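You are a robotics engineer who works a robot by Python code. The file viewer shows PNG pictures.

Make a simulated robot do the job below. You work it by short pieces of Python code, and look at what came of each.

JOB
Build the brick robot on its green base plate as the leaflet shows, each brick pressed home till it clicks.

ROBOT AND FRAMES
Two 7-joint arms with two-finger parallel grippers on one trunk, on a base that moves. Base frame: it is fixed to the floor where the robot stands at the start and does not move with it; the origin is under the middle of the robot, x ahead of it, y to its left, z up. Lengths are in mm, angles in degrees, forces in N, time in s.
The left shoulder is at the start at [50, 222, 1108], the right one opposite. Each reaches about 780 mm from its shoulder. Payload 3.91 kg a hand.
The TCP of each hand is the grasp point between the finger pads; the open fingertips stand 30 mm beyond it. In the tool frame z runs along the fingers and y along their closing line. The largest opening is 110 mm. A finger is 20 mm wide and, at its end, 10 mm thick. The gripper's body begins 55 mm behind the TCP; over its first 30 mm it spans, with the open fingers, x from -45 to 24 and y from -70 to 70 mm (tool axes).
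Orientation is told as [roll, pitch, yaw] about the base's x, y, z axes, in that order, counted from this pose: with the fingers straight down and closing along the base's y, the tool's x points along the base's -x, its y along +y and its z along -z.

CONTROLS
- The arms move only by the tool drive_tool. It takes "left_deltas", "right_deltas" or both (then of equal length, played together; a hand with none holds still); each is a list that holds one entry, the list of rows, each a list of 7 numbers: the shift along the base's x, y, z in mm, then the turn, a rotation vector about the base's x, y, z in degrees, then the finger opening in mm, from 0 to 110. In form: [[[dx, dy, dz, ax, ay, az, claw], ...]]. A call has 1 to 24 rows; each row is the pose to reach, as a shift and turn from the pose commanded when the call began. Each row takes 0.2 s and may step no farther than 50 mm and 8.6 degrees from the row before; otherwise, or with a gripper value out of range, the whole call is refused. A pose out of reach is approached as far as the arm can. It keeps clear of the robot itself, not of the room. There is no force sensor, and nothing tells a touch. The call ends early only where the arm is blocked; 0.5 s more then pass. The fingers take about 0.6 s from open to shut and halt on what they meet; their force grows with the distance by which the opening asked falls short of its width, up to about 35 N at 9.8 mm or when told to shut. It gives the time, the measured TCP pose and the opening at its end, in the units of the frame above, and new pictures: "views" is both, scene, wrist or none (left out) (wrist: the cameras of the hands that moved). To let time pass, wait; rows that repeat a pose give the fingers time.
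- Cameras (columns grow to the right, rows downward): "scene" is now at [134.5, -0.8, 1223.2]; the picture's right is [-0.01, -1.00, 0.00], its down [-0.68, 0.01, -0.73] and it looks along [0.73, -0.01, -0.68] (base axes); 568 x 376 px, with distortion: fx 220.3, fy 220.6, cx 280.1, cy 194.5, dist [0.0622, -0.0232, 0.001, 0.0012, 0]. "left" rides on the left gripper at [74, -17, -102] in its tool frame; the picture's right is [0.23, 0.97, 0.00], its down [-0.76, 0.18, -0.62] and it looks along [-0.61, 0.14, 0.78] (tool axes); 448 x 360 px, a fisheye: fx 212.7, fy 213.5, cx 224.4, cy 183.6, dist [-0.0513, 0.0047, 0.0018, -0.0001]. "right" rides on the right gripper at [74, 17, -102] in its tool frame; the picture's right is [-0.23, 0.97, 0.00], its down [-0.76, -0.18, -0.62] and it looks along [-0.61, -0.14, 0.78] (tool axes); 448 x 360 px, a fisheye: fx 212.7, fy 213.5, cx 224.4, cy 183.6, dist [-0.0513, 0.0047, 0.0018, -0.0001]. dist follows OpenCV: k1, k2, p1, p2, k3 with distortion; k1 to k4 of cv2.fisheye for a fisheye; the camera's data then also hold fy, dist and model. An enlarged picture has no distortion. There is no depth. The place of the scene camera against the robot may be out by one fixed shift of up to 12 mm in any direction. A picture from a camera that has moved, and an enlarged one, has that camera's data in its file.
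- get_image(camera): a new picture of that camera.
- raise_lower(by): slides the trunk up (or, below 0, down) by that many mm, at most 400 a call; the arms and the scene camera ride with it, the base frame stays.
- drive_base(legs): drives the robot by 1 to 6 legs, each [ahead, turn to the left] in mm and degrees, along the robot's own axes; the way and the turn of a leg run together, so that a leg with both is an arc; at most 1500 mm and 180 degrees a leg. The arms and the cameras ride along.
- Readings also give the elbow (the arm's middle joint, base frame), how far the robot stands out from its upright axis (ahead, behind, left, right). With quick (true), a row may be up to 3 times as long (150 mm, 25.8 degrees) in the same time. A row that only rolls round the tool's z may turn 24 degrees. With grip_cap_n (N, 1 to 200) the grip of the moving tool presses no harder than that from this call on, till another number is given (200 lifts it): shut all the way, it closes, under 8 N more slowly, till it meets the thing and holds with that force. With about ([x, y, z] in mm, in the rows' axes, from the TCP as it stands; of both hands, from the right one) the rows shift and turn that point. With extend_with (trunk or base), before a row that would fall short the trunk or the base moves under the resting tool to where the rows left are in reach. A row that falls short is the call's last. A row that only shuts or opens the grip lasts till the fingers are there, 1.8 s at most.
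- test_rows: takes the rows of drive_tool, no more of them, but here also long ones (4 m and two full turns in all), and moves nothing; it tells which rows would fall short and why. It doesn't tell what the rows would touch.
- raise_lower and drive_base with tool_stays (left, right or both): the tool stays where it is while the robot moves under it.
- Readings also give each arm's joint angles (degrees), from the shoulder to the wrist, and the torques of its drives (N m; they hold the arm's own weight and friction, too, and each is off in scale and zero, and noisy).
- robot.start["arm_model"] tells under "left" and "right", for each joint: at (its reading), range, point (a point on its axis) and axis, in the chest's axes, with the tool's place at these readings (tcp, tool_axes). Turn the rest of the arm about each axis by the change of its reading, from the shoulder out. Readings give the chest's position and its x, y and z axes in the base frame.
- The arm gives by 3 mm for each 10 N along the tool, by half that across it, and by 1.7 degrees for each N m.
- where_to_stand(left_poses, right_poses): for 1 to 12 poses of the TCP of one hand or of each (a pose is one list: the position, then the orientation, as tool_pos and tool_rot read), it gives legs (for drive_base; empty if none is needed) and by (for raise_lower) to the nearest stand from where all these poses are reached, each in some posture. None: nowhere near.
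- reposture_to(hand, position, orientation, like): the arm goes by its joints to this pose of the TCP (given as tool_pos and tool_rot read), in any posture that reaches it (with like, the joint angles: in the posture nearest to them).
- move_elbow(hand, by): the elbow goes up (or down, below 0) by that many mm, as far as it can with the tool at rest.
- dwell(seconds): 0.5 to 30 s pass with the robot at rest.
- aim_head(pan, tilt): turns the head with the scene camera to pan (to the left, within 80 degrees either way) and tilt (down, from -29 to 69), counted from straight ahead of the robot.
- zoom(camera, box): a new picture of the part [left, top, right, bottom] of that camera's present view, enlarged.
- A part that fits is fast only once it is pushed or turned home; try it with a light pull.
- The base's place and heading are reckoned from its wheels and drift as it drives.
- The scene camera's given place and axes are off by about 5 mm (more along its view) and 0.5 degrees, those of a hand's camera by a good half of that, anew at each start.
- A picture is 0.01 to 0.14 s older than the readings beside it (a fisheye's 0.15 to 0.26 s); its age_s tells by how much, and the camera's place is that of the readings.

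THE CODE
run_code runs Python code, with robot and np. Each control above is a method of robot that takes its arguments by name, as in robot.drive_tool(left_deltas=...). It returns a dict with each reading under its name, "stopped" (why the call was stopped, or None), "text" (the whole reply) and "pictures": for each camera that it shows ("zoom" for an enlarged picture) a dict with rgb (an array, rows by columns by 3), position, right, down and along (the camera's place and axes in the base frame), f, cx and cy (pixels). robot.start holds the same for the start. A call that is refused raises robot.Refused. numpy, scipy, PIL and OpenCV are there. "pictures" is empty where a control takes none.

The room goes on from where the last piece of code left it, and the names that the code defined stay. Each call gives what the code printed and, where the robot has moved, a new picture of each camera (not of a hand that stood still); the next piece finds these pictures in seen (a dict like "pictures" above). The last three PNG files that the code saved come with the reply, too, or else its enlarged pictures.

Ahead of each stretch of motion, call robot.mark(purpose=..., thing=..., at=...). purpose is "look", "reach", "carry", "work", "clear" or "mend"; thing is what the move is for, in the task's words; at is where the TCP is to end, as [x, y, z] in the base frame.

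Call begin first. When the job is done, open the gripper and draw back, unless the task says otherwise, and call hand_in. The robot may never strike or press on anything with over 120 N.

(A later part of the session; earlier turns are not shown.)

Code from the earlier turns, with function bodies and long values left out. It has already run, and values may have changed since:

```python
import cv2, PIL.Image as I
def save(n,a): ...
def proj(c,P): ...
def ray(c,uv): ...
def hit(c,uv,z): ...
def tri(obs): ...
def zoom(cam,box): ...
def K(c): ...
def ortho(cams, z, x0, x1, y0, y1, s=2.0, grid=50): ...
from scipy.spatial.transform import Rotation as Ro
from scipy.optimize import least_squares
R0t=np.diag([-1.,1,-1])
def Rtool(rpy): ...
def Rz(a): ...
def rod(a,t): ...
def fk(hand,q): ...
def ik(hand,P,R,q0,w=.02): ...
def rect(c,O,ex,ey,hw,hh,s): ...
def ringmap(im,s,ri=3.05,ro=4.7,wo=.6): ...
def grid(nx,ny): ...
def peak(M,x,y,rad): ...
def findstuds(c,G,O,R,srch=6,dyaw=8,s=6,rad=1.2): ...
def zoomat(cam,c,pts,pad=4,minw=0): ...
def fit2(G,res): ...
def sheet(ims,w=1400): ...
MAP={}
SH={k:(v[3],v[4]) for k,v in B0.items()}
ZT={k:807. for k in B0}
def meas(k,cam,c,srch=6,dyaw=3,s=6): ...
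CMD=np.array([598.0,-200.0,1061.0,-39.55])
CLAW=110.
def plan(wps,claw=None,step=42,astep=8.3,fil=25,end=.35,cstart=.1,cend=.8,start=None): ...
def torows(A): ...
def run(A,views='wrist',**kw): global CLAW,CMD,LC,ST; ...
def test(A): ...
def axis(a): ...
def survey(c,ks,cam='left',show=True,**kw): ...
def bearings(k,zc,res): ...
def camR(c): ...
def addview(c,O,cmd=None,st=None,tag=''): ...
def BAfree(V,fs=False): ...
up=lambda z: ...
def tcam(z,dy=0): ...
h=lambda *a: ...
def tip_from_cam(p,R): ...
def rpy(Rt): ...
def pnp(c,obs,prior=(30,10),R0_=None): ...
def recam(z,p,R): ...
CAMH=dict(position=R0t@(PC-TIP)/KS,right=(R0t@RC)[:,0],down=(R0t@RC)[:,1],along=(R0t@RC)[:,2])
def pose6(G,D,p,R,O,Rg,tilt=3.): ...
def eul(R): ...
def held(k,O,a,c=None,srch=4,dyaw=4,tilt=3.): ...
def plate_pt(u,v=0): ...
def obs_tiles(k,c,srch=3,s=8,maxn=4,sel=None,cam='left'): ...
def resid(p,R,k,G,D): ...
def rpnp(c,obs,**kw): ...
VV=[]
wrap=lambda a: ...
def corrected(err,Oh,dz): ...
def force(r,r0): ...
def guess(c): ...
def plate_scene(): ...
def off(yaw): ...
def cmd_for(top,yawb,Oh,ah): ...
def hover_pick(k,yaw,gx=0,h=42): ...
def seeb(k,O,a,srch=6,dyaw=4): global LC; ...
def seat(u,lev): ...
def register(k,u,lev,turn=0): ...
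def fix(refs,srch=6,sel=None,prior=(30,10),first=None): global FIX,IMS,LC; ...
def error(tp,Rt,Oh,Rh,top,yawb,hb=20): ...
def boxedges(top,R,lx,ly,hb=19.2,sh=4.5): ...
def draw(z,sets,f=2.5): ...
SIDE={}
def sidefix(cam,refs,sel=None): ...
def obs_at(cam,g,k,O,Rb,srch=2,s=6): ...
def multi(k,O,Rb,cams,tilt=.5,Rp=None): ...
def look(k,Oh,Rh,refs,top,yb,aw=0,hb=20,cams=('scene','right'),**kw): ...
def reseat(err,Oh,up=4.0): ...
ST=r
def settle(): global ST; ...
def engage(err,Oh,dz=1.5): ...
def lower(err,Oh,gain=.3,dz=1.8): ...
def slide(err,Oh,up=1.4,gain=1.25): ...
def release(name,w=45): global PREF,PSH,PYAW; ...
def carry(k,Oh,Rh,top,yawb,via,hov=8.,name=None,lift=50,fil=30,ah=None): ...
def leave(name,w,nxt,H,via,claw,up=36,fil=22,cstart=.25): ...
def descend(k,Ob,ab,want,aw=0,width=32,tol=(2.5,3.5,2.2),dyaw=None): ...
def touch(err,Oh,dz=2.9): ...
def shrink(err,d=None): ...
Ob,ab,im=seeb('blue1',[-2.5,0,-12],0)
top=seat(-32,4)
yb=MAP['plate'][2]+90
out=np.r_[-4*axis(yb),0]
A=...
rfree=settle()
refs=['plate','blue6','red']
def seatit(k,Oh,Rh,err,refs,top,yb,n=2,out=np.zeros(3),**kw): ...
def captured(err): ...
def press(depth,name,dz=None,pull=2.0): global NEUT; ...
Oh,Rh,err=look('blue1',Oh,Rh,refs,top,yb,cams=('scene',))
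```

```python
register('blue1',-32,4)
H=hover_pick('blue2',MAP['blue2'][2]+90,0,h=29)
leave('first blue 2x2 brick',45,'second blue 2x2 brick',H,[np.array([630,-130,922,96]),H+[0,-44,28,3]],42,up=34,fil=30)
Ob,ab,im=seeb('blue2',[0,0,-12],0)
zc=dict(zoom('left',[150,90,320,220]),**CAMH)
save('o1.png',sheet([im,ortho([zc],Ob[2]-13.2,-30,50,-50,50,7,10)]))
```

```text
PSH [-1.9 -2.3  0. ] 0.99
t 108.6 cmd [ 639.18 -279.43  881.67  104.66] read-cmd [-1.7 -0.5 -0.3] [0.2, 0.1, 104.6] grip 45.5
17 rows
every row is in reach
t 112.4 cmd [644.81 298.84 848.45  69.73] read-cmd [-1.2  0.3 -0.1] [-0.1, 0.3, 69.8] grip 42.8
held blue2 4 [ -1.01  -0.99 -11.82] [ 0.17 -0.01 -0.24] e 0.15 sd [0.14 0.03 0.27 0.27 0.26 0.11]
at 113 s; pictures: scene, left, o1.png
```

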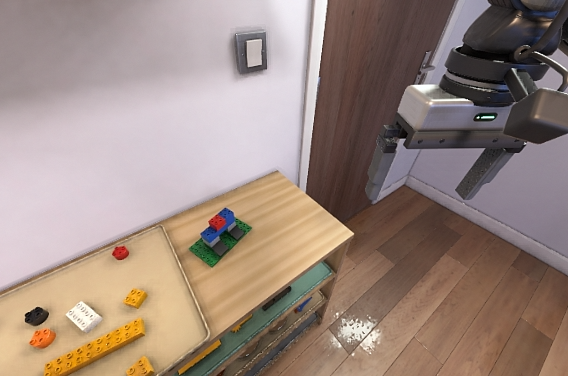

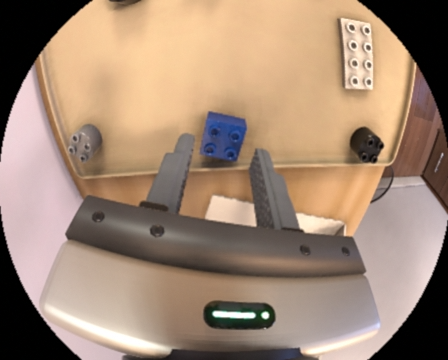

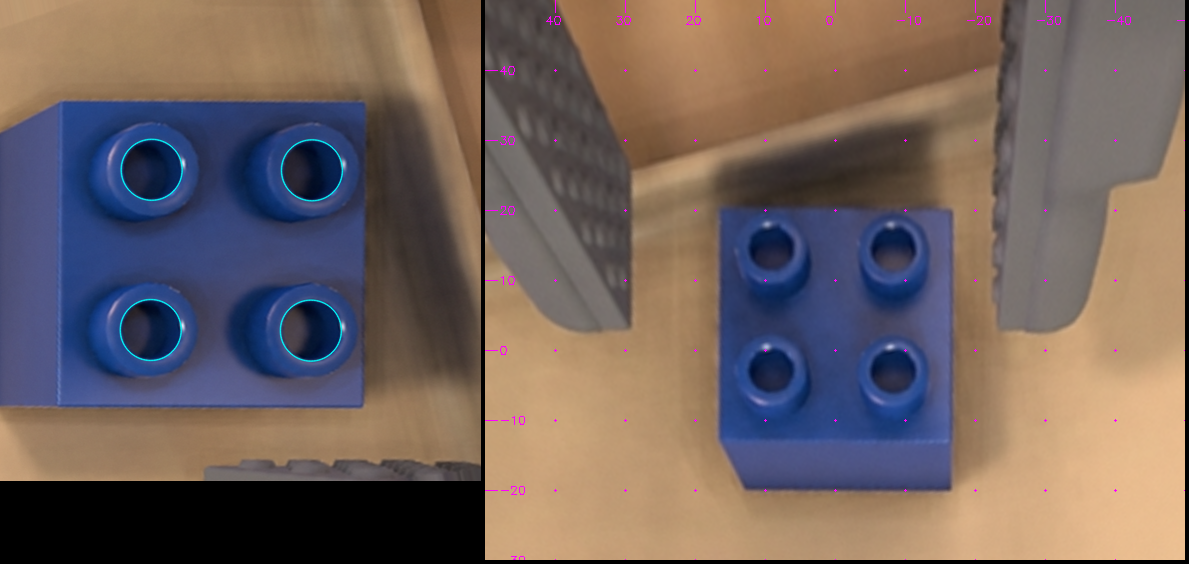

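```python
Oh,Rh,im=descend('blue2',Ob,ab,[-.5,-.2,16.5])
top=seat(32,4);yb=MAP['plate'][2]+90;out=np.r_[4*axis(yb),0]
A=carry('blue2',Oh,Rh,top+out,yb,lambda T:[T+[-2,14,32,-1]],name='second blue 2x2 brick beside the red one',lift=55,fil=28);print(A[-7:].round(0))
run(A);rfree=settle();refs=['plate','red','blue1']
Oh,Rh,err=look('blue2',Oh,Rh,refs,top,yb,cams=('scene',));print(err[:3]-out)
assert np.hypot(*(err[:2]-out[:2]))<3.5 and 5<err[2]<12
Oh,Rh,err=seatit('blue2',Oh,Rh,err,refs,top,yb,n=2,out=out,cams=('scene',))
```

```text
t 113.9 cmd [645.39 298.09 819.9   69.25] read-cmd [ 0.3 -0.6 -0.1] [-0.1, 0.1, 69.4] grip 42.8
held blue2 4 [ 0.05  1.34 17.24] [ 0.12 -0.35  0.17] e 0.37 sd [0.14 0.04 0.21 0.22 0.23 0.11]
t 114.9 cmd [645.39 298.09 819.9   69.25] read-cmd [ 0.2 -0.6  0.1] [-0.1, 0.1, 69.4] grip 30.8
held blue2 4 [-0.38 -0.16 17.13] [ 0.09 -0.69 -0.65] e 0.59 sd [0.14 0.03 0.21 0.23 0.26 0.11]
17 rows
[[ 625.  -92.  909.   97.   20.]
 [ 623. -134.  913.  100.   20.]
 [ 621. -175.  916.  103.   20.]
 [ 621. -205.  910.  105.   20.]
 [ 622. -214.  896.  105.   20.]
 [ 622. -214.  889.  105.   20.]
 [ 622. -214.  886.  105.   20.]]
t 119.1 cmd [ 621.9  -214.31  886.41  105.31] read-cmd [-2.8  0.9 -1.1] [-0.2, 0.1, 105.4] grip 30.8
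fix {'plate': 29, 'red': 4, 'blue1': 4} e 1.04 tip-cmd [  2.09   1.35 -30.39] rpy [-0.36  0.13  1.2 ]
scene {'plate': 25, 'red': 3, 'blue1': 3} e 0.34 [ 7.7 -8.4 -6.9]
multi [('left', [0.5, 0.4, 0.2, 0.6]), ('scene', [1.7])]
in hand [-0.42 -0.09 17.29] [ 0.41 -0.97 -0.4 ]
brick - seat [-2.45  3.88  7.27  0.47] tilt [ 0.05 -0.85]
[-1.37094722  0.03187475  7.26850015]
t 120.8 cmd [ 623.74 -217.83  881.98  104.98] read-cmd [-2.2  0.4  0.6] [-0.2, 0.1, 104.7] grip 30.8
fix {'plate': 28, 'red': 4, 'blue1': 4} e 1.24 tip-cmd [  2.54   1.11 -29.73] rpy [-0.37  0.18  1.12]
scene {'plate': 25, 'red': 3, 'blue1': 3} e 0.32 [ 7.6 -9.8 -6.8]
multi [('left', [0.4, 0.5, 0.2, 0.6]), ('scene', [2.1])]
in hand [-0.41 -0.08 17.27] [ 0.49 -1.11 -0.4 ]
brick - seat [-0.21  0.17  3.5   0.07] tilt [ 0.12 -0.93]
captured True [ 0.7 -1.6  0.5]
at 121 s; pictures: scene, left, o1.png
```

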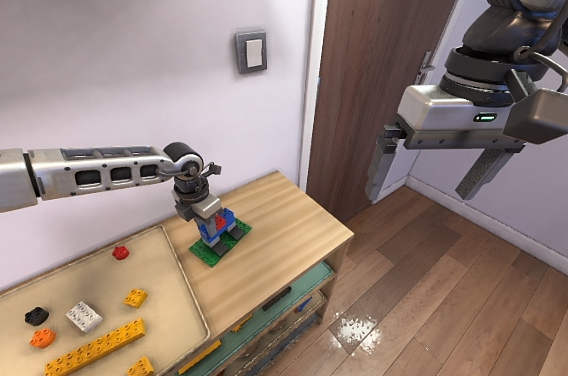

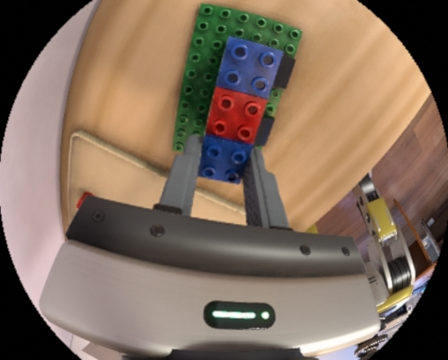

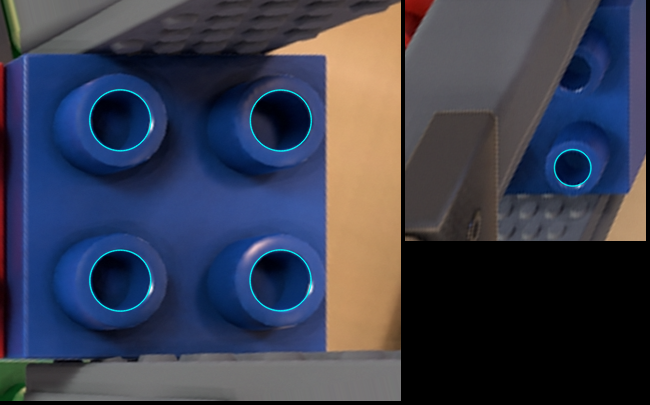

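```python
r=press(9.5,'the second blue 2x2 brick')
Oh,Rh,err=look('blue2',Oh,Rh,refs,top,yb,cams=('scene',))
zs=zoom('scene',[190,200,255,270]);save('o2.png',up(zs))
```

```text
t 122.4 cmd [ 623.74 -217.83  869.26  104.98] read-cmd [-2.  -1.   9.5] [-0.2, 0.3, 104.7] grip 30.8
force [-2.7 11.9 27.4]
t 123.1 cmd [ 623.74 -217.83  880.76  104.98] read-cmd [-2.4  0.2 -1.7] [-0.2, 0.0, 104.7] grip 30.8
force [-0.2  2.7  0.6]
fix {'plate': 28, 'red': 3, 'blue1': 4} e 1.14 tip-cmd [  2.55   1.06 -32.06] rpy [-0.32  0.31  1.15]
scene {'plate': 25, 'red': 3, 'blue1': 3} e 0.33 [ 7.  -7.5 -9.2]
multi [('left', [0.4, 0.4, 0.1, 0.7]), ('scene', [1.1, 0.9])]
in hand [-0.42 -0.09 17.31] [ 0.52 -1.11 -0.37]
brick - seat [-0.2   0.1  -0.02  0.11] tilt [ 0.2 -0.8]
at 124 s; pictures: scene, o1.png, o2.png
```

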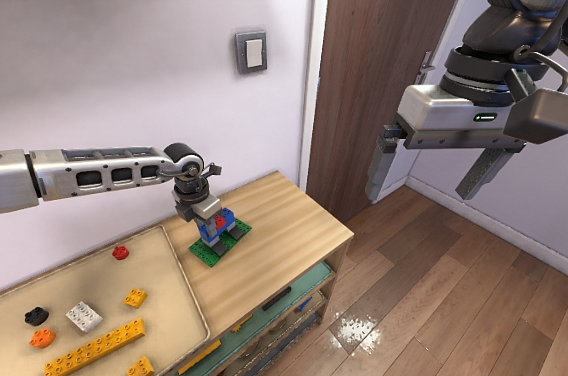

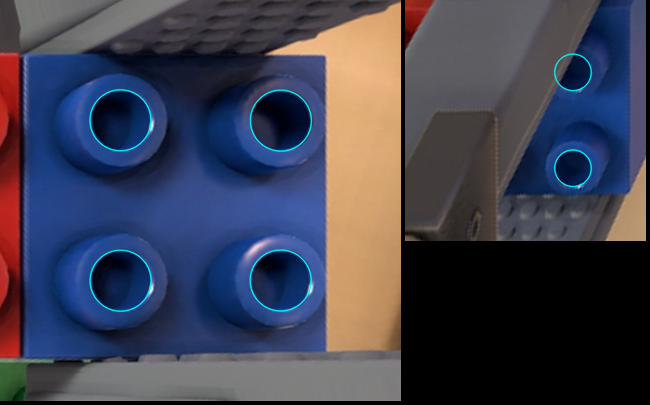

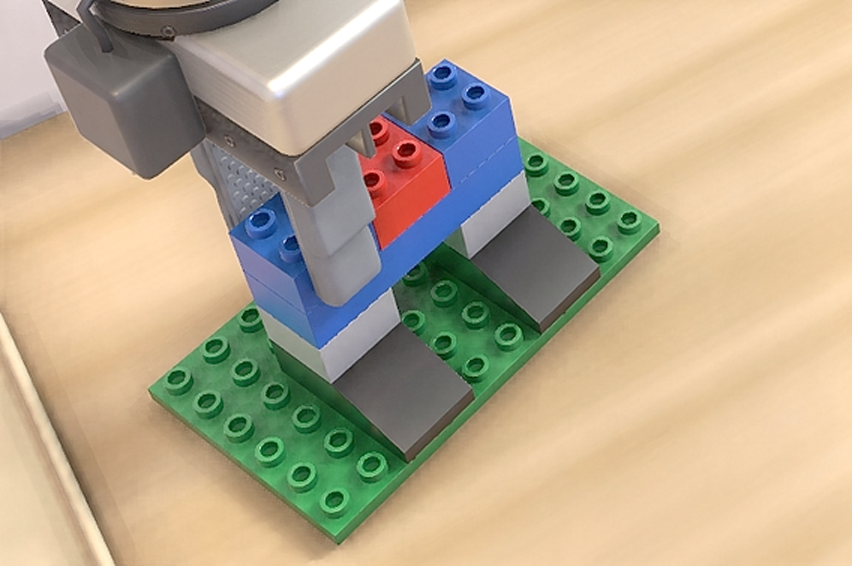

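```python
register('blue2',32,4)
H=hover_pick('yel10',MAP['yel10'][2],0,h=29)
leave('second blue 2x2 brick',45,'yellow 2x10 brick',H,[np.array([600,-130,914,98]),H+[8,-34,28,3]],46,up=32,fil=30)
Ob,ab,im=seeb('yel10',[0,0,-12],0,dyaw=2)
Oh,Rh,im=descend('yel10',Ob,ab,[0,-.2,17.5]);save('o1.png',im)
```

```text
PSH [-0.1 -1.5  0. ] 1.15
t 124.4 cmd [ 623.74 -217.83  878.96  104.98] read-cmd [-1.2  0.9  0.4] [-0.2, 0.0, 104.7] grip 44.6
10 rows
every row is in reach
t 126.8 cmd [545.75  66.27 848.45  79.28] read-cmd [-1.1  0.6 -1.1] [0.0, 0.2, 79.0] grip 44.6
held yel10 20 [ -0.56  -0.6  -10.9 ] [ 0.1  -0.08  0.07] e 0.35 sd [0.02 0.01 0.05 0.13 0.04 0.01]
t 128.4 cmd [546.04  65.64 819.82  79.1 ] read-cmd [-2.6  0.2 -1.3] [0.0, 0.2, 79.1] grip 44.6
held yel10 16 [ 0.   -1.79 18.25] [ 0.28 -0.11  0.03] e 0.54 sd [0.02 0.01 0.03 0.12 0.04 0.02]
t 129.4 cmd [546.04  65.64 819.82  79.1 ] read-cmd [-1.1  0.1 -2.8] [0.0, 0.2, 79.1] grip 30.7
held yel10 16 [ 0.36 -0.24 18.34] [ 0.16 -0.15  0.02] e 0.88 sd [0.02 0.01 0.04 0.15 0.05 0.02]
at 130 s; pictures: scene, left, o1.png
```

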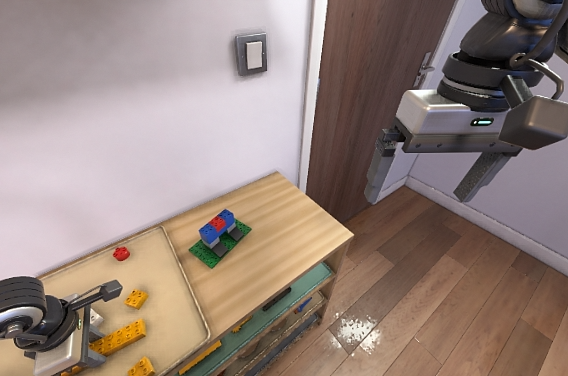

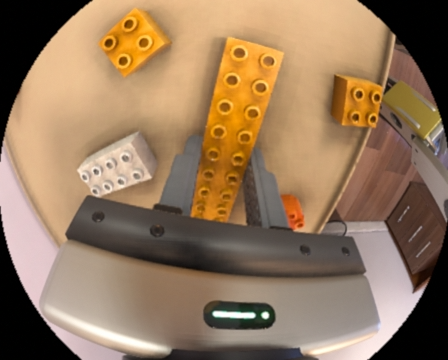

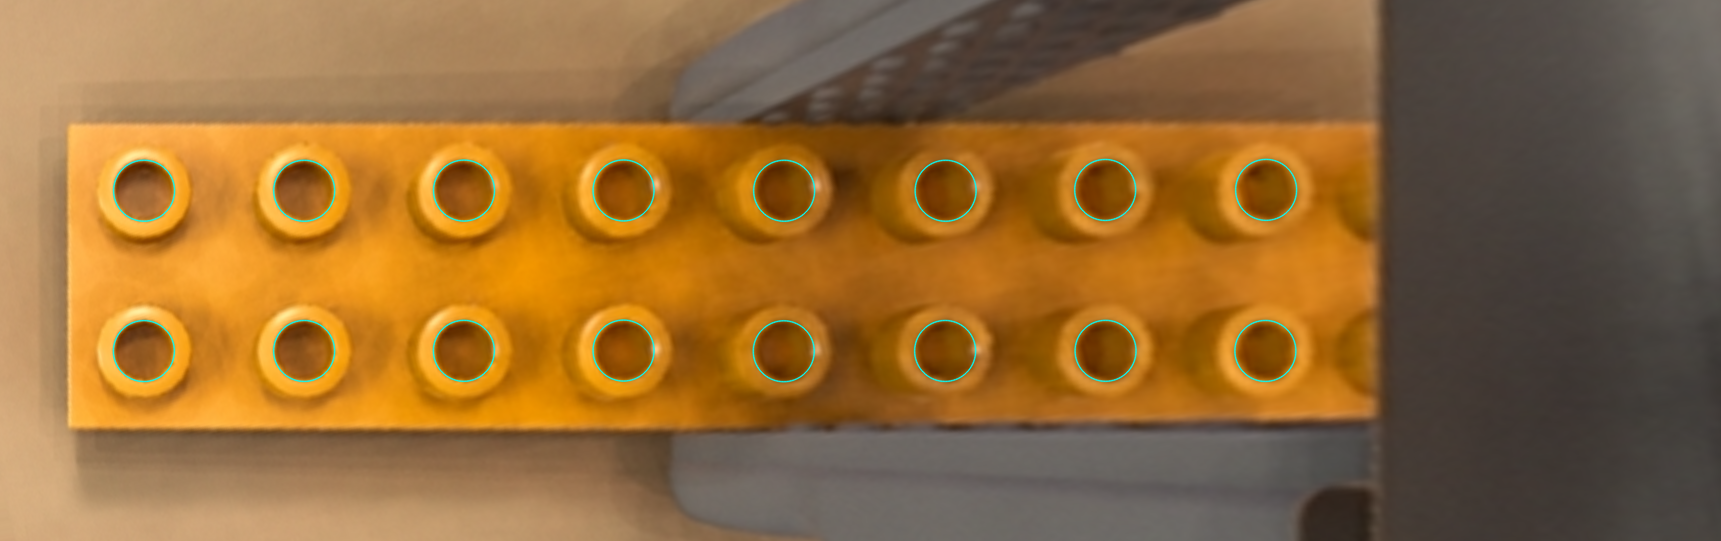

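```python
top=seat(0,5);yb=MAP['plate'][2]+90
A=carry('yel10',Oh,Rh,top,yb,lambda T:[np.array([580,-60,922,90]),T+[-2,8,28,-.5]],name='yellow 2x10 brick onto the body',lift=62);print(A.round(0))
run(A);rfree=settle();refs=['plate']
Oh,Rh,err=look('yel10',Oh,Rh,refs,top,yb)
```

```text
13 rows
[[ 546.   66.  840.   79.   20.]
 [ 548.   57.  879.   81.   20.]
 [ 558.   21.  896.   84.   20.]
 [ 568.  -16.  908.   87.   20.]
 [ 578.  -54.  919.   90.   20.]
 [ 589.  -94.  924.   93.   20.]
 [ 600. -133.  926.   96.   20.]
 [ 611. -172.  928.   99.   20.]
 [ 622. -212.  931.  102.   20.]
 [ 630. -241.  928.  104.   20.]
 [ 632. -249.  914.  104.   20.]
 [ 632. -249.  907.  104.   20.]
 [ 632. -249.  904.  104.   20.]]
t 132.9 cmd [ 631.76 -249.38  904.4   104.48] read-cmd [-1.8 -1.   0.1] [-0.1, 0.0, 104.2] grip 30.7
fix {'plate': 16} e 0.46 tip-cmd [  3.75  -0.21 -30.15] rpy [-0.39  0.01  1.1 ]
scene {'plate': 25} e 0.23 [  5.7 -11.6  -7.8]
right {'plate': 32} e 0.34 [ 7.6 -4.9  0.2]
multi [('left', [0.2, 0.0, 0.7, 0.2, 0.7, 0.3, 1.3, 0.4, 1.8, 1.1, 0.3, 1.2, 0.7, 0.2, 0.5, 1.3]), ('scene', [0.9, 1.8, 1.5, 1.6, 1.5, 0.1, 1.4, 0.8, 0.6, 0.8, 0.8, 1.3, 0.7, 1.0]), ('right', [4.6, 4.9, 4.6, 4.8, 4.5, 4.6, 3.8, 3.6, 4.4, 5.2, 4.5, 4.9, 4.5, 4.4, 4.2, 4.4])]
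in hand [ 0.32 -0.18 18.41] [ 0.18 -0.07  0.04]
brick - seat [ 0.49 -1.47  7.42 -0.03] tilt [-0.21 -0.06]
at 133 s; pictures: scene, left, o1.png
```

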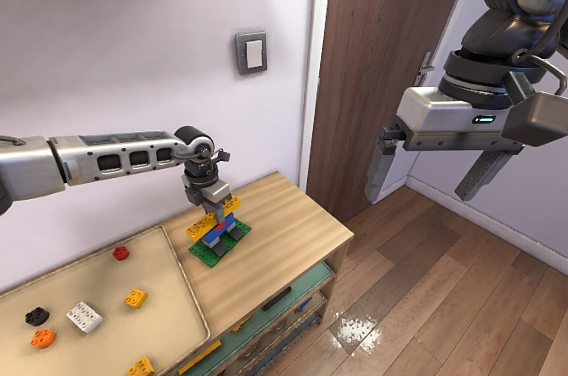

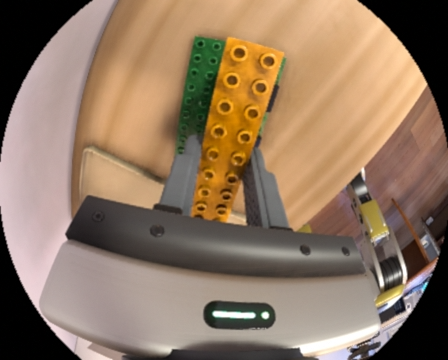

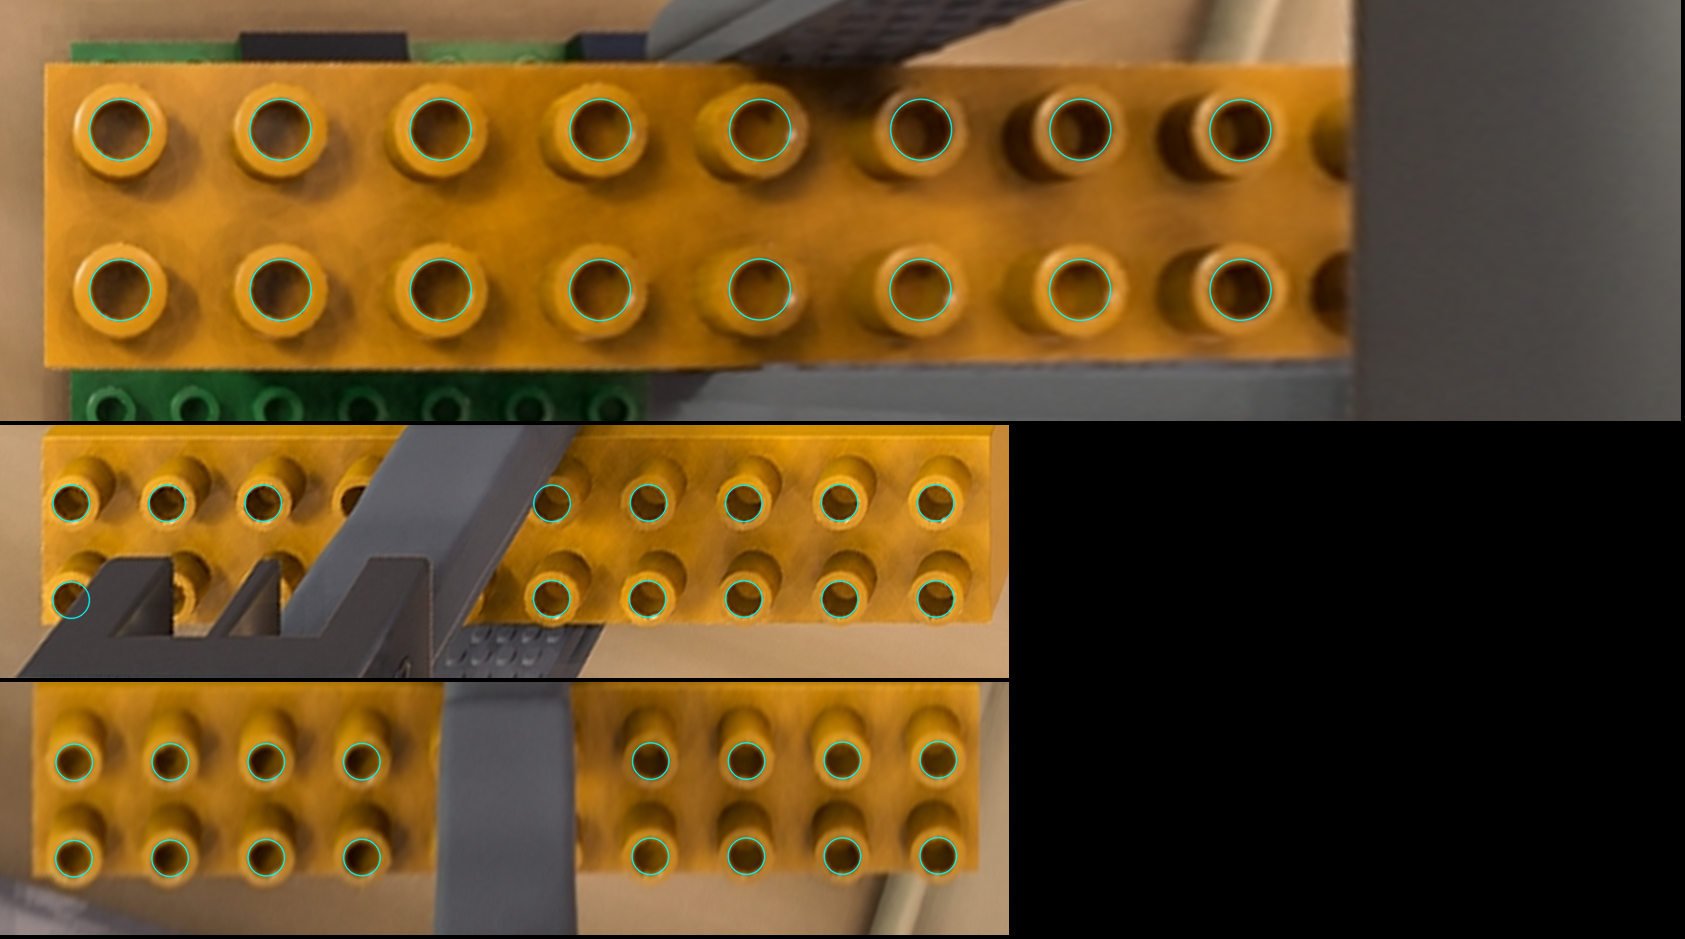

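```python
Oh,Rh,err=seatit('yel10',Oh,Rh,err,refs,top,yb,n=1);save('o1.png',np.zeros((8,8,3)))
```

```text
t 134.3 cmd [ 631.45 -248.46  899.82  104.5 ] read-cmd [-1.9  0.5  1. ] [-0.1, 0.0, 104.2] grip 30.7
fix {'plate': 13} e 0.39 tip-cmd [  3.23   0.56 -29.53] rpy [-0.53  0.29  1.18]
scene {'plate': 26} e 0.26 [  4.9 -12.6  -8. ]
right {'plate': 32} e 0.37 [ 7.4 -6.3  0.3]
multi [('left', [7.1, 6.8, 5.9, 5.5, 3.8, 3.7, 0.1, 1.6, 2.8, 1.6, 3.1, 0.9, 5.1, 3.7, 5.7, 4.8]), ('scene', [2.9, 1.8, 1.3, 1.5, 2.2, 0.6, 2.2, 1.2, 1.6, 1.6, 1.2, 2.1, 1.6, 2.4]), ('right', [1.0, 1.3, 1.7, 2.1, 0.5, 1.9, 1.2, 1.8, 2.2, 3.8, 2.4, 3.3, 2.7, 3.4, 2.4, 3.1])]
in hand [ 0.03 -0.26 18.94] [-0.03 -0.15 -0.01]
brick - seat [-0.12  0.01  3.99  0.01] tilt [-0.57  0.15]
captured True [-0.2  0.6  1.7]
at 135 s; pictures: scene, left, o1.png
```

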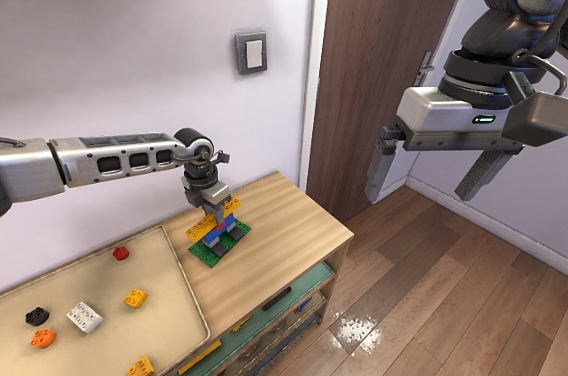

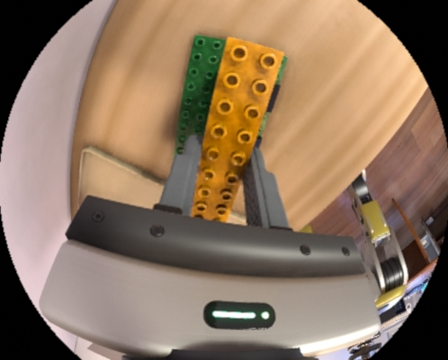

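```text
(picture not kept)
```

```python
SOBS={}
def sidefix(cam,refs,sel=None):
    c=robot.get_image(camera=cam)['pictures'][cam]
    g=recam(c,*SIDE[cam])
    for it,sr in enumerate((5,2)):
        obs={}
        for k in refs:
            o=obs_tiles(k,g,srch=sr,s=5 if it==0 else 6,maxn=5,cam=cam,sel=(sel or {}).get(k))
            if o: obs[k]=o[:2]
        for thr in (1.5,.6,.3,.2):
            p,R,e,x=pnp(g,obs,prior=(8,1));o2={}
            for k,(G,D) in obs.items():
                m=resid(p,R,k,G,D)<thr
                if m.any(): o2[k]=(G[m],D[m])
            obs=o2
        p,R,e,x=pnp(g,obs,prior=(8,1));g=recam(c,p,R)
    SIDE[cam]=(p,R);SOBS[cam]=obs;return g
def obs_held(cam,g,k,O,Rb,srch=2):
    G=grid(*SH[k]);nx=SH[k][0];Gs=[];Ds=[];ims=[];s=10 if cam=='left' else 6
    for part in np.array_split(np.arange(nx),int(np.ceil(nx/4))):
        g_=G[np.isin(np.arange(len(G))//SH[k][1],part)];c0=g_.mean(0);gl=g_-c0;Oc=O+Rb@c0
        cor=np.concatenate([gl+[sx*(6+srch),sy*(6+srch),0] for sx in(-1,1) for sy in(-1,1)])@Rb.T+Oc
        zc=zoomat(cam,g,cor,pad=2,minw=24);zc=dict(zc,**{n:g[n] for n in('position','right','down','along')})
        res,im=findstuds(zc,gl,Oc,Rb,srch=srch,dyaw=1.5,s=s,rad=.8);ims.append(im if cam!='left' else cv2.resize(im,None,fx=.6,fy=.6,interpolation=cv2.INTER_AREA))
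        res=[r for r in res if r[2]>SMIN*(.75 if cam=='left' else 1)];SC.append((cam,[round(float(r[2]),2) for r in res]))
        if res:
            d=(np.array([r[1] for r in res])-zc['position'])@camR(zc);Gs.append(g_[[r[0] for r in res]]);Ds.append(d/np.linalg.norm(d,axis=1,keepdims=True))
    return ((np.concatenate(Gs),np.concatenate(Ds)) if Gs else None),ims
SMIN=.25
def look(k,Oh,Rh,refs,top,yb,hb=20,cams=('scene','right'),**kw):
    global FIX,SC
    tp,Rt=fix(refs,**kw);H_=Rt@R0t;SC=[]
    C=[('left',recam(LC,*VV[-1][1:3]),FIX[2])]
    for cam in cams:
        try: g=sidefix(cam,refs);C.append((cam,g,SOBS[cam]))
        except Exception as ex: print(cam,'failed',str(ex)[:50])
    O=tp+H_@Oh;Rb=H_@Rh;D_=[];ims=[]
    for cam,g,ob_ in C:
        o,im=obs_held(cam,g,k,O,Rb);ims+=im
        Pw=np.concatenate([G@Rz(MAP[q][2]).T+[MAP[q][0],MAP[q][1],ZT[q]] for q,(G,d) in ob_.items()]);Dw=np.concatenate([d for G,d in ob_.values()])
        D_.append((cam,g['position'],camR(g),Pw,Dw,o))
    rv=lambda v:Ro.from_rotvec(np.radians(v)).as_matrix()
    def rs(x):
        Rb2=rv(x[3:6])@Rb;O2=O+x[:3];A_=[];B_=[]
        for i,(cam,p,R,Pw,Dw,o) in enumerate(D_):
            c=x[6+6*i:12+6*i];p2=p+c[:3];R2=rv(c[3:])@R;sg=.04 if cam=='left' else .07
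            q=(Pw-p2)@R2;A_.append((q-Dw*(q*Dw).sum(1,keepdims=True))/sg)
            if o is None: B_.append(np.zeros((0,3)));continue
            q=(o[0]@Rb2.T+O2-p2)@R2;B_.append((q-o[1]*(q*o[1]).sum(1,keepdims=True))/sg)
        return A_,B_,O2,Rb2
    def hand(x):
        tp2,Rt2=tip_from_cam(D_[0][1]+x[6:9],rv(x[9:12])@D_[0][2]);H2=Rt2@R0t;return tp2,Rt2,H2.T@(O+x[:3]-tp2),H2.T@rv(x[3:6])@Rb
    def f(x):
        A_,B_,_,_=rs(x);_,_,Oh2,Rh2=hand(x)
        return np.r_[np.concatenate(A_+B_).ravel(),(eul(Rh2)[:2]-[.25,-.25])/.25,(Oh2-Oh)/.5,(x[6:].reshape(-1,6)/[8,8,8,1,1,1]).ravel()]
    s=least_squares(f,np.zeros(6+6*len(D_)),loss='soft_l1');s=least_squares(f,s.x,loss='cauchy',f_scale=1.5);A_,B_,O2,Rb2=rs(s.x)
    tp,Rt,Oh2,Rh2=hand(s.x);FIX=(tp,Rt,FIX[2]);sd=np.sqrt(np.diag(np.linalg.inv(s.jac.T@s.jac)))[:6]
    print(' ',[(d[0],len(a),len(b),round(float(np.median(np.linalg.norm(b,axis=1))),1) if len(b) else None) for d,a,b in zip(D_,A_,B_)],'in hand',Oh2.round(2),eul(Rh2).round(2),'sd',sd[:3].round(2))
    err=error(tp,Rt,Oh2,Rh2,top,yb,hb);save('o1.png',sheet(ims,1400));return Oh2,Rh2,err
Oh,Rh,err=look('yel10',np.array([.32,-.18,18.41]),Ro.from_euler('xyz',[.18,-.07,.04],degrees=True).as_matrix(),refs,top,yb);print(SC)
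```

```text
fix {'plate': 12} e 0.45 tip-cmd [  3.26   0.36 -29.49] rpy [-0.56  0.15  1.18]
  [('left', 12, 16, 1.0), ('scene', 26, 14, 0.5), ('right', 32, 16, 0.4)] in hand [ 0.35 -0.12 18.58] [ 0.27 -0.15  0.08] sd [0.09 0.06 0.07]
brick - seat [-0.18  0.06  3.91  0.1 ] tilt [-0.11 -0.02]
[('left', [3.54, 3.45, 3.38, 3.15, 3.23, 3.19, 2.93, 2.94]), ('left', [2.54, 2.91, 2.72, 2.81, 2.98, 3.17]), ('left', [3.24, 3.29]), ('scene', [2.1, 3.93, 4.03, 4.11]), ('scene', [3.6, 2.02, 3.4, 3.25]), ('scene', [3.61, 3.61, 3.66, 3.92, 3.78, 3.9]), ('right', [3.26, 3.26, 3.39, 3.26, 3.29, 3.19, 3.17, 3.13]), ('right', [2.9, 3.04]), ('right', [3.13, 3.39, 3.28, 3.48, 3.36, 3.44])]
at 135 s; pictures: o1.png
```

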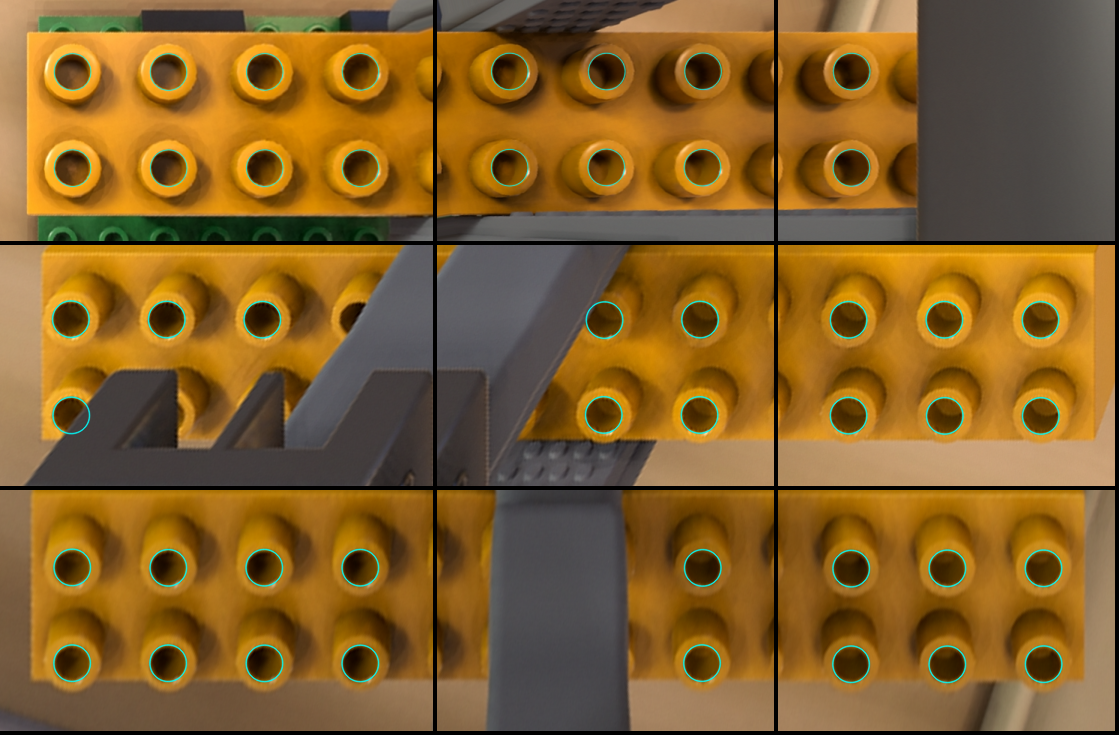

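```python
SMIN=1.2
r=press(18.5,'the yellow 2x10 brick')
Oh,Rh,err=look('yel10',Oh,Rh,refs,top,yb)
zs=zoom('scene',[180,190,255,270]);save('o1.png',up(zs))
```

```text
t 136.2 cmd [ 631.45 -248.46  878.16  104.5 ] read-cmd [-1.2 -0.5 18.8] [-0.3, 0.3, 104.1] grip 30.7
force [-4.3 16.8 47. ]
t 137.0 cmd [ 631.45 -248.46  898.66  104.5 ] read-cmd [-1.8  0.7 -0.1] [-0.1, -0.1, 104.1] grip 30.7
force [ 0.1 -0.2 -1.8]
fix {'plate': 15} e 0.33 tip-cmd [  3.29   0.08 -32.33] rpy [-0.77  0.31  1.19]
  [('left', 15, 16, 0.9), ('scene', 24, 14, 0.6), ('right', 31, 16, 0.4)] in hand [ 0.31 -0.16 18.73] [ 0.41 -0.38  0.05] sd [0.08 0.05 0.06]
brick - seat [ 0.03 -0.14  0.04  0.1 ] tilt [-0.02 -0.1 ]
at 138 s; pictures: scene, o1.png
```

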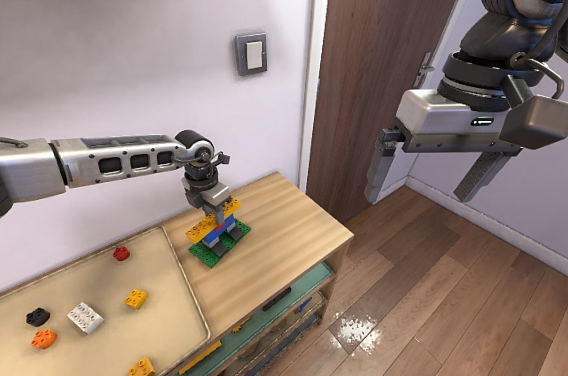

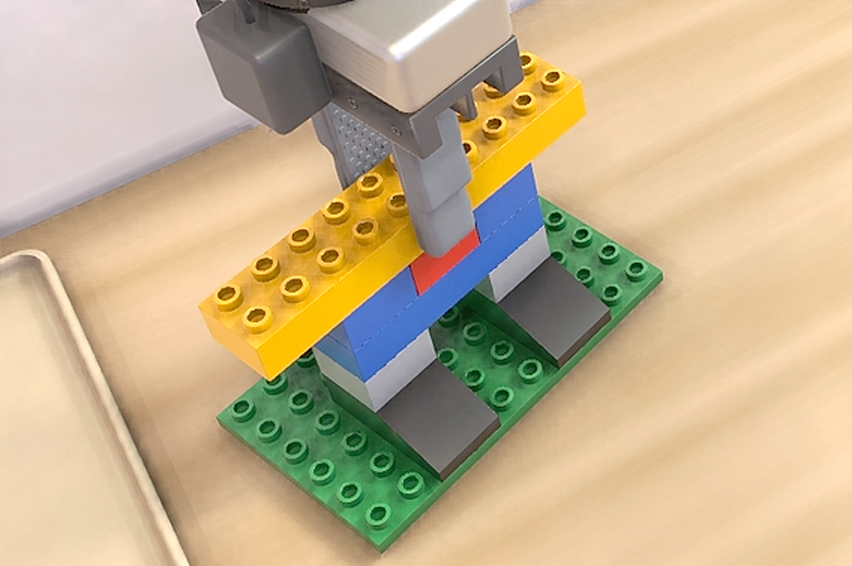

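```python
register('yel10',0,5,90)
H=hover_pick('yel2',MAP['yel2'][2]+90,0,h=29)
leave('yellow 2x10 brick',45,'first yellow 2x2 brick',H,[np.array([615,-115,932,114]),H+[1,-12,30,-1]],46,up=34,fil=28)
Ob,ab,im=seeb('yel2',[0,0,-12],0)
Oh,Rh,im=descend('yel2',Ob,ab,[0,-.2,17])
top=seat(-64,6);yb=MAP['plate'][2]+90
A=carry('yel2',Oh,Rh,top,yb,lambda T:[np.array([612,-110,950,116]),T+[-2,8,27,.5]],name='first yellow 2x2 brick onto the end of the beam',lift=60);print(A.round(0))
t=test(A);assert 'every row' in t['text']
run(A);rfree=settle();refs=['plate','yel10']
Oh,Rh,err=look('yel2',Oh,Rh,refs,top,yb)
```

```text
PSH [-1.3 -0.6  0. ] 1.2
t 138.2 cmd [ 631.45 -248.46  896.86  104.5 ] read-cmd [-1.   0.2 -0.4] [-0.1, 0.0, 104.8] grip 44.9
9 rows
every row is in reach
t 140.5 cmd [600.75 -16.58 848.45 124.23] read-cmd [-1.4  1.   1.2] [0.1, 0.0, 124.0] grip 45.8
held yel2 4 [ -0.62  -0.12 -11.26] [ 0.02 -0.39  0.02] e 0.38 sd [0.15 0.04 0.29 0.27 0.31 0.11]
t 141.9 cmd [601.03 -17.14 819.96 124.  ] read-cmd [0.7 0.7 0.6] [0.1, 0.1, 124.0] grip 45.8
held yel2 4 [ 0.4   0.41 16.41] [-0.01 -0.75 -0.07] e 0.55 sd [0.13 0.03 0.2  0.22 0.24 0.1 ]
t 143.0 cmd [601.03 -17.14 819.96 124.  ] read-cmd [0.7 1.1 0.7] [0.1, 0.1, 124.0] grip 30.5
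held yel2 4 [ 0.38 -0.07 16.48] [ 0.09 -0.76 -0.  ] e 0.62 sd [0.15 0.04 0.22 0.23 0.25 0.11]
13 rows
[[ 601.  -17.  840.  124.   20.]
 [ 602.  -24.  878.  123.   20.]
 [ 605.  -51.  906.  121.   20.]
 [ 609.  -83.  929.  118.   20.]
 [ 613. -117.  947.  116.   20.]
 [ 620. -156.  951.  113.   20.]
 [ 627. -195.  951.  111.   20.]
 [ 634. -234.  952.  109.   20.]
 [ 640. -273.  952.  107.   20.]
 [ 645. -302.  948.  105.   20.]
 [ 647. -310.  935.  104.   20.]
 [ 647. -310.  928.  104.   20.]
 [ 647. -310.  925.  104.   20.]]
every row is in reach
t 146.6 cmd [ 647.34 -310.25  925.46  104.46] read-cmd [-2.  -0.8 -0.2] [0.0, 0.1, 104.5] grip 30.5
fix {'plate': 19, 'yel10': 6} e 0.6 tip-cmd [  3.56   0.84 -30.54] rpy [-0.14  0.14  1.54]
  [('left', 25, 4, 1.1), ('scene', 40, 3, 1.6), ('right', 47, 1, 0.6)] in hand [ 0.2  -0.11 16.69] [ 0.29 -0.45  0.04] sd [0.04 0.04 0.06]
brick - seat [-1.51  0.28  7.18  0.39] tilt [ 0.15 -0.32]
at 147 s; pictures: scene, left, o1.png
```

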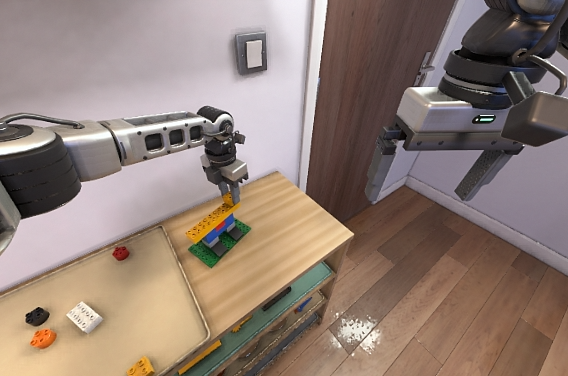

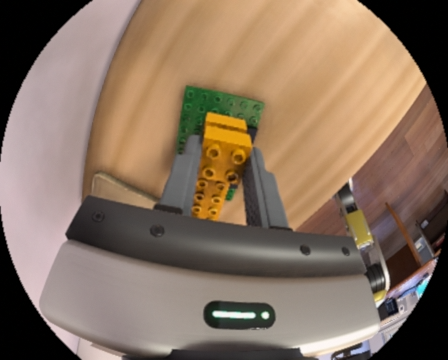

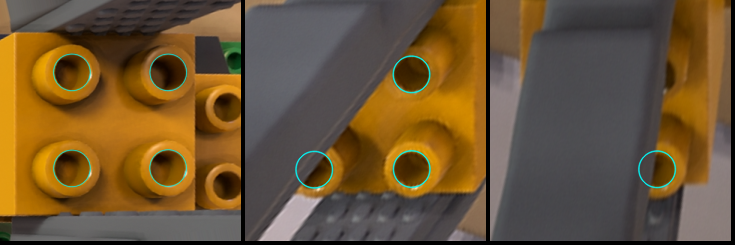

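```python
Oh,Rh,err=seatit('yel2',Oh,Rh,err,refs,top,yb,n=2)
assert captured(err)
r=press(9.0,'the first yellow 2x2 brick')
Oh,Rh,err=look('yel2',Oh,Rh,refs,top,yb)
zs=zoom('scene',[180,185,260,270]);save('o1.png',up(zs))
```

```text
t 147.9 cmd [ 648.28 -310.43  921.12  104.19] read-cmd [-1.6  1.5 -0. ] [0.0, 0.1, 104.0] grip 30.5
fix {'plate': 16, 'yel10': 6} e 0.35 tip-cmd [  4.11   0.79 -29.71] rpy [-0.17  0.15  1.44]
  [('left', 22, 4, 1.3), ('scene', 39, 3, 1.1), ('right', 48, 1, 0.3)] in hand [ 0.27 -0.1  16.6 ] [ 0.28 -0.43  0.04] sd [0.04 0.05 0.06]
brick - seat [-0.03  0.1   3.59  0.01] tilt [ 0.11 -0.3 ]
captured True [0.6 0.3 0.6]
t 149.4 cmd [ 648.28 -310.43  908.83  104.19] read-cmd [-0.8 -1.1  8.8] [0.0, 0.0, 104.0] grip 30.5
force [-4.2  7.  19.6]
t 150.3 cmd [ 648.28 -310.43  919.83  104.19] read-cmd [-1.5 -0.3 -0.3] [0.1, 0.3, 104.1] grip 30.5
force [ 0.7 -1.7 -2.9]
fix {'plate': 18, 'yel10': 6} e 0.43 tip-cmd [  4.18   0.7  -32.1 ] rpy [-0.14 -0.14  1.41]
  [('left', 24, 4, 1.1), ('scene', 40, 2, 0.9), ('right', 47, 0, None)] in hand [ 0.31 -0.09 16.54] [ 0.3  -0.65  0.07] sd [0.04 0.05 0.07]
brick - seat [-0.03  0.17 -0.15  0.01] tilt [ 0.16 -0.78]
at 151 s; pictures: scene, left, o1.png
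```

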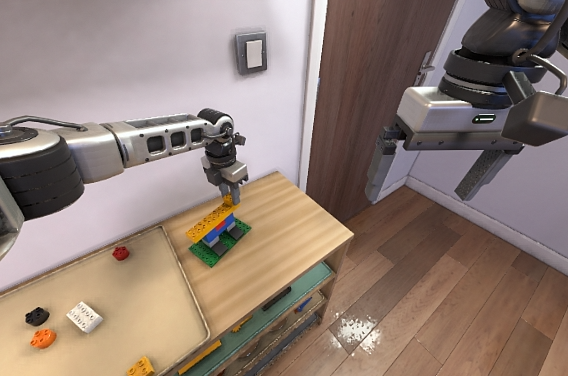

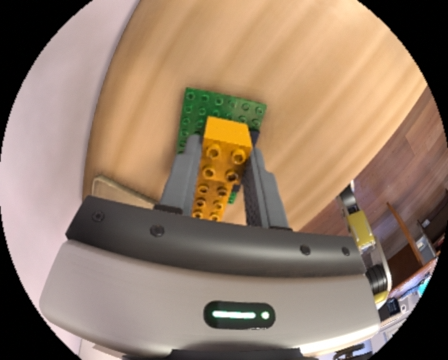

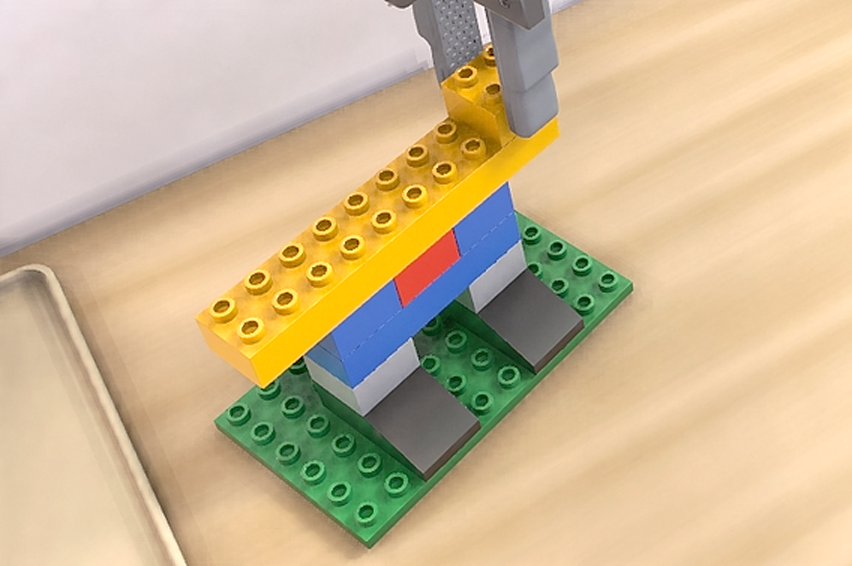

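```python
register('yel2',-64,6)
H=hover_pick('yel1',MAP['yel1'][2],0,h=29)
R_=release('first yellow 2x2 brick',45);run(R_,views='none')
robot.mark(purpose='reach',thing='second yellow 2x2 brick',at=(H[:3]-[0,0,28]).tolist())
A=plan([CMD+[0,0,34,0],np.array([560,-190,945,66]),H+[14,-24,26,6],H],claw=46,fil=28,astep=8.5,end=.25);print(A.round(0));t=test(A)
assert 'every row' in t['text']
run(A);settle();print(ST['left_joint angles'])
Ob,ab,im=seeb('yel1',[0,0,-12],0)
Oh,Rh,im=descend('yel1',Ob,ab,[-1,-.2,15.3]);save('o1.png',im)
```

```text
PSH [-1.7 -1.2  0. ] 1.4
t 151.4 cmd [ 648.28 -310.43  918.03  104.19] read-cmd [-1.3 -0.6  0.4] [0.0, 0.3, 104.1] grip 45.2
[[ 648. -310.  939.  104.   45.]
 [ 630. -286.  951.   96.   45.]
 [ 611. -259.  949.   88.   45.]
 [ 591. -233.  947.   79.   45.]
 [ 572. -206.  946.   71.   45.]
 [ 555. -179.  940.   63.   45.]
 [ 540. -151.  929.   54.   46.]
 [ 526. -123.  918.   46.   46.]
 [ 512.  -95.  907.   37.   46.]
 [ 497.  -67.  896.   29.   46.]
 [ 483.  -39.  885.   21.   46.]
 [ 469.  -12.  871.   13.   46.]
 [ 459.    5.  856.    8.   46.]
 [ 456.   12.  848.    7.   46.]]
every row is in reach
t 154.7 cmd [455.64  11.58 848.45   6.67] read-cmd [-1.7  0.5  1. ] [0.0, -0.1, 6.6] grip 45.2
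[74.1, 71.7, -121.6, 136.5, -130.7, 64.1, -57.7]
held yel1 4 [ -1.04   0.53 -12.95] [ 0.64 -0.32  0.18] e 0.57 sd [0.17 0.04 0.33 0.36 0.32 0.12]
t 156.2 cmd [455.51  12.31 819.97   6.6 ] read-cmd [-0.9  1.8  0.4] [0.0, 0.0, 6.7] grip 45.2
held yel1 4 [-1.06 -0.92 17.09] [ 0.5  -0.51  0.03] e 0.63 sd [0.14 0.04 0.23 0.27 0.25 0.11]
t 157.2 cmd [455.51  12.31 819.97   6.6 ] read-cmd [-1.1  1.7  0.5] [0.0, 0.0, 6.7] grip 30.9
held yel1 4 [-0.95 -0.17 17.15] [ 0.37 -0.76 -0.04] e 0.72 sd [0.15 0.04 0.24 0.26 0.26 0.12]
at 158 s; pictures: scene, left, o1.png
```

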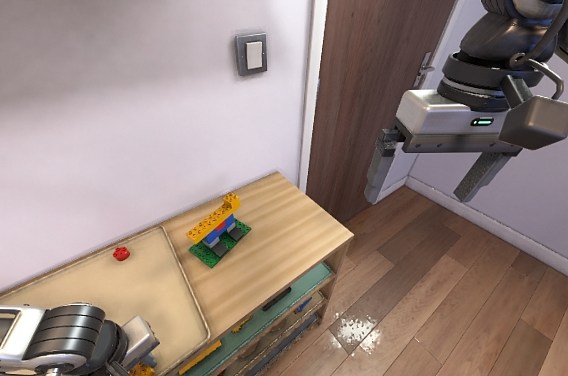

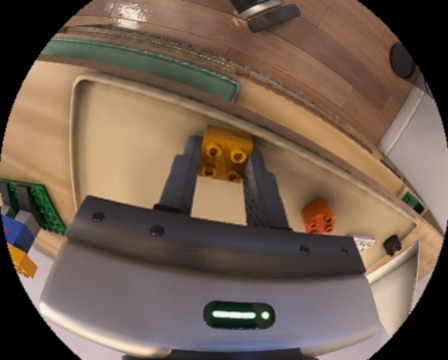

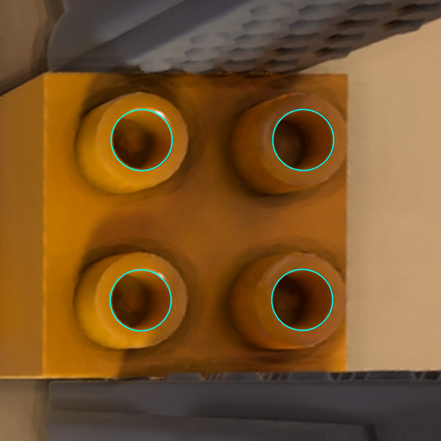

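```python
top=seat(64,6);yb=MAP['plate'][2]
A=carry('yel1',Oh,Rh,top,yb,lambda T:[np.array([545,-100,940,11]),T+[-6,7,25,0]],name='second yellow 2x2 brick onto the other end of the beam',lift=48,fil=24);print(A.round(0))
t=test(A);assert 'every row' in t['text']
run(A);rfree=settle();refs=['plate','yel10','yel2']
Oh,Rh,err=look('yel1',Oh,Rh,refs,top,yb)
```

```text
12 rows
[[ 456.   12.  839.    7.   20.]
 [ 463.    3.  873.    7.   20.]
 [ 483.  -23.  890.    8.   20.]
 [ 504.  -49.  907.    9.   20.]
 [ 525.  -75.  924.   10.   20.]
 [ 547. -102.  938.   11.   20.]
 [ 571. -130.  944.   12.   20.]
 [ 595. -158.  947.   13.   20.]
 [ 613. -179.  946.   14.   20.]
 [ 619. -186.  935.   14.   20.]
 [ 619. -186.  928.   14.   20.]
 [ 619. -186.  925.   14.   20.]]
every row is in reach
t 160.4 cmd [ 619.45 -186.26  924.79   14.29] read-cmd [-1.5 -0.8 -0.5] [-0.2, 0.0, 14.0] grip 30.6
fix {'plate': 19, 'yel10': 11, 'yel2': 4} e 0.67 tip-cmd [  0.01   0.23 -30.25] rpy [-0.55  0.05  0.91]
  [('left', 34, 4, 1.1), ('scene', 38, 4, 1.1), ('right', 47, 4, 0.3)] in hand [-1.16 -0.14 17.44] [ 0.45 -0.47  0.09] sd [0.08 0.04 0.1 ]
brick - seat [ 0.7  -0.19  7.56 -0.35] tilt [-0.09 -0.42]
at 161 s; pictures: scene, left, o1.png
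```

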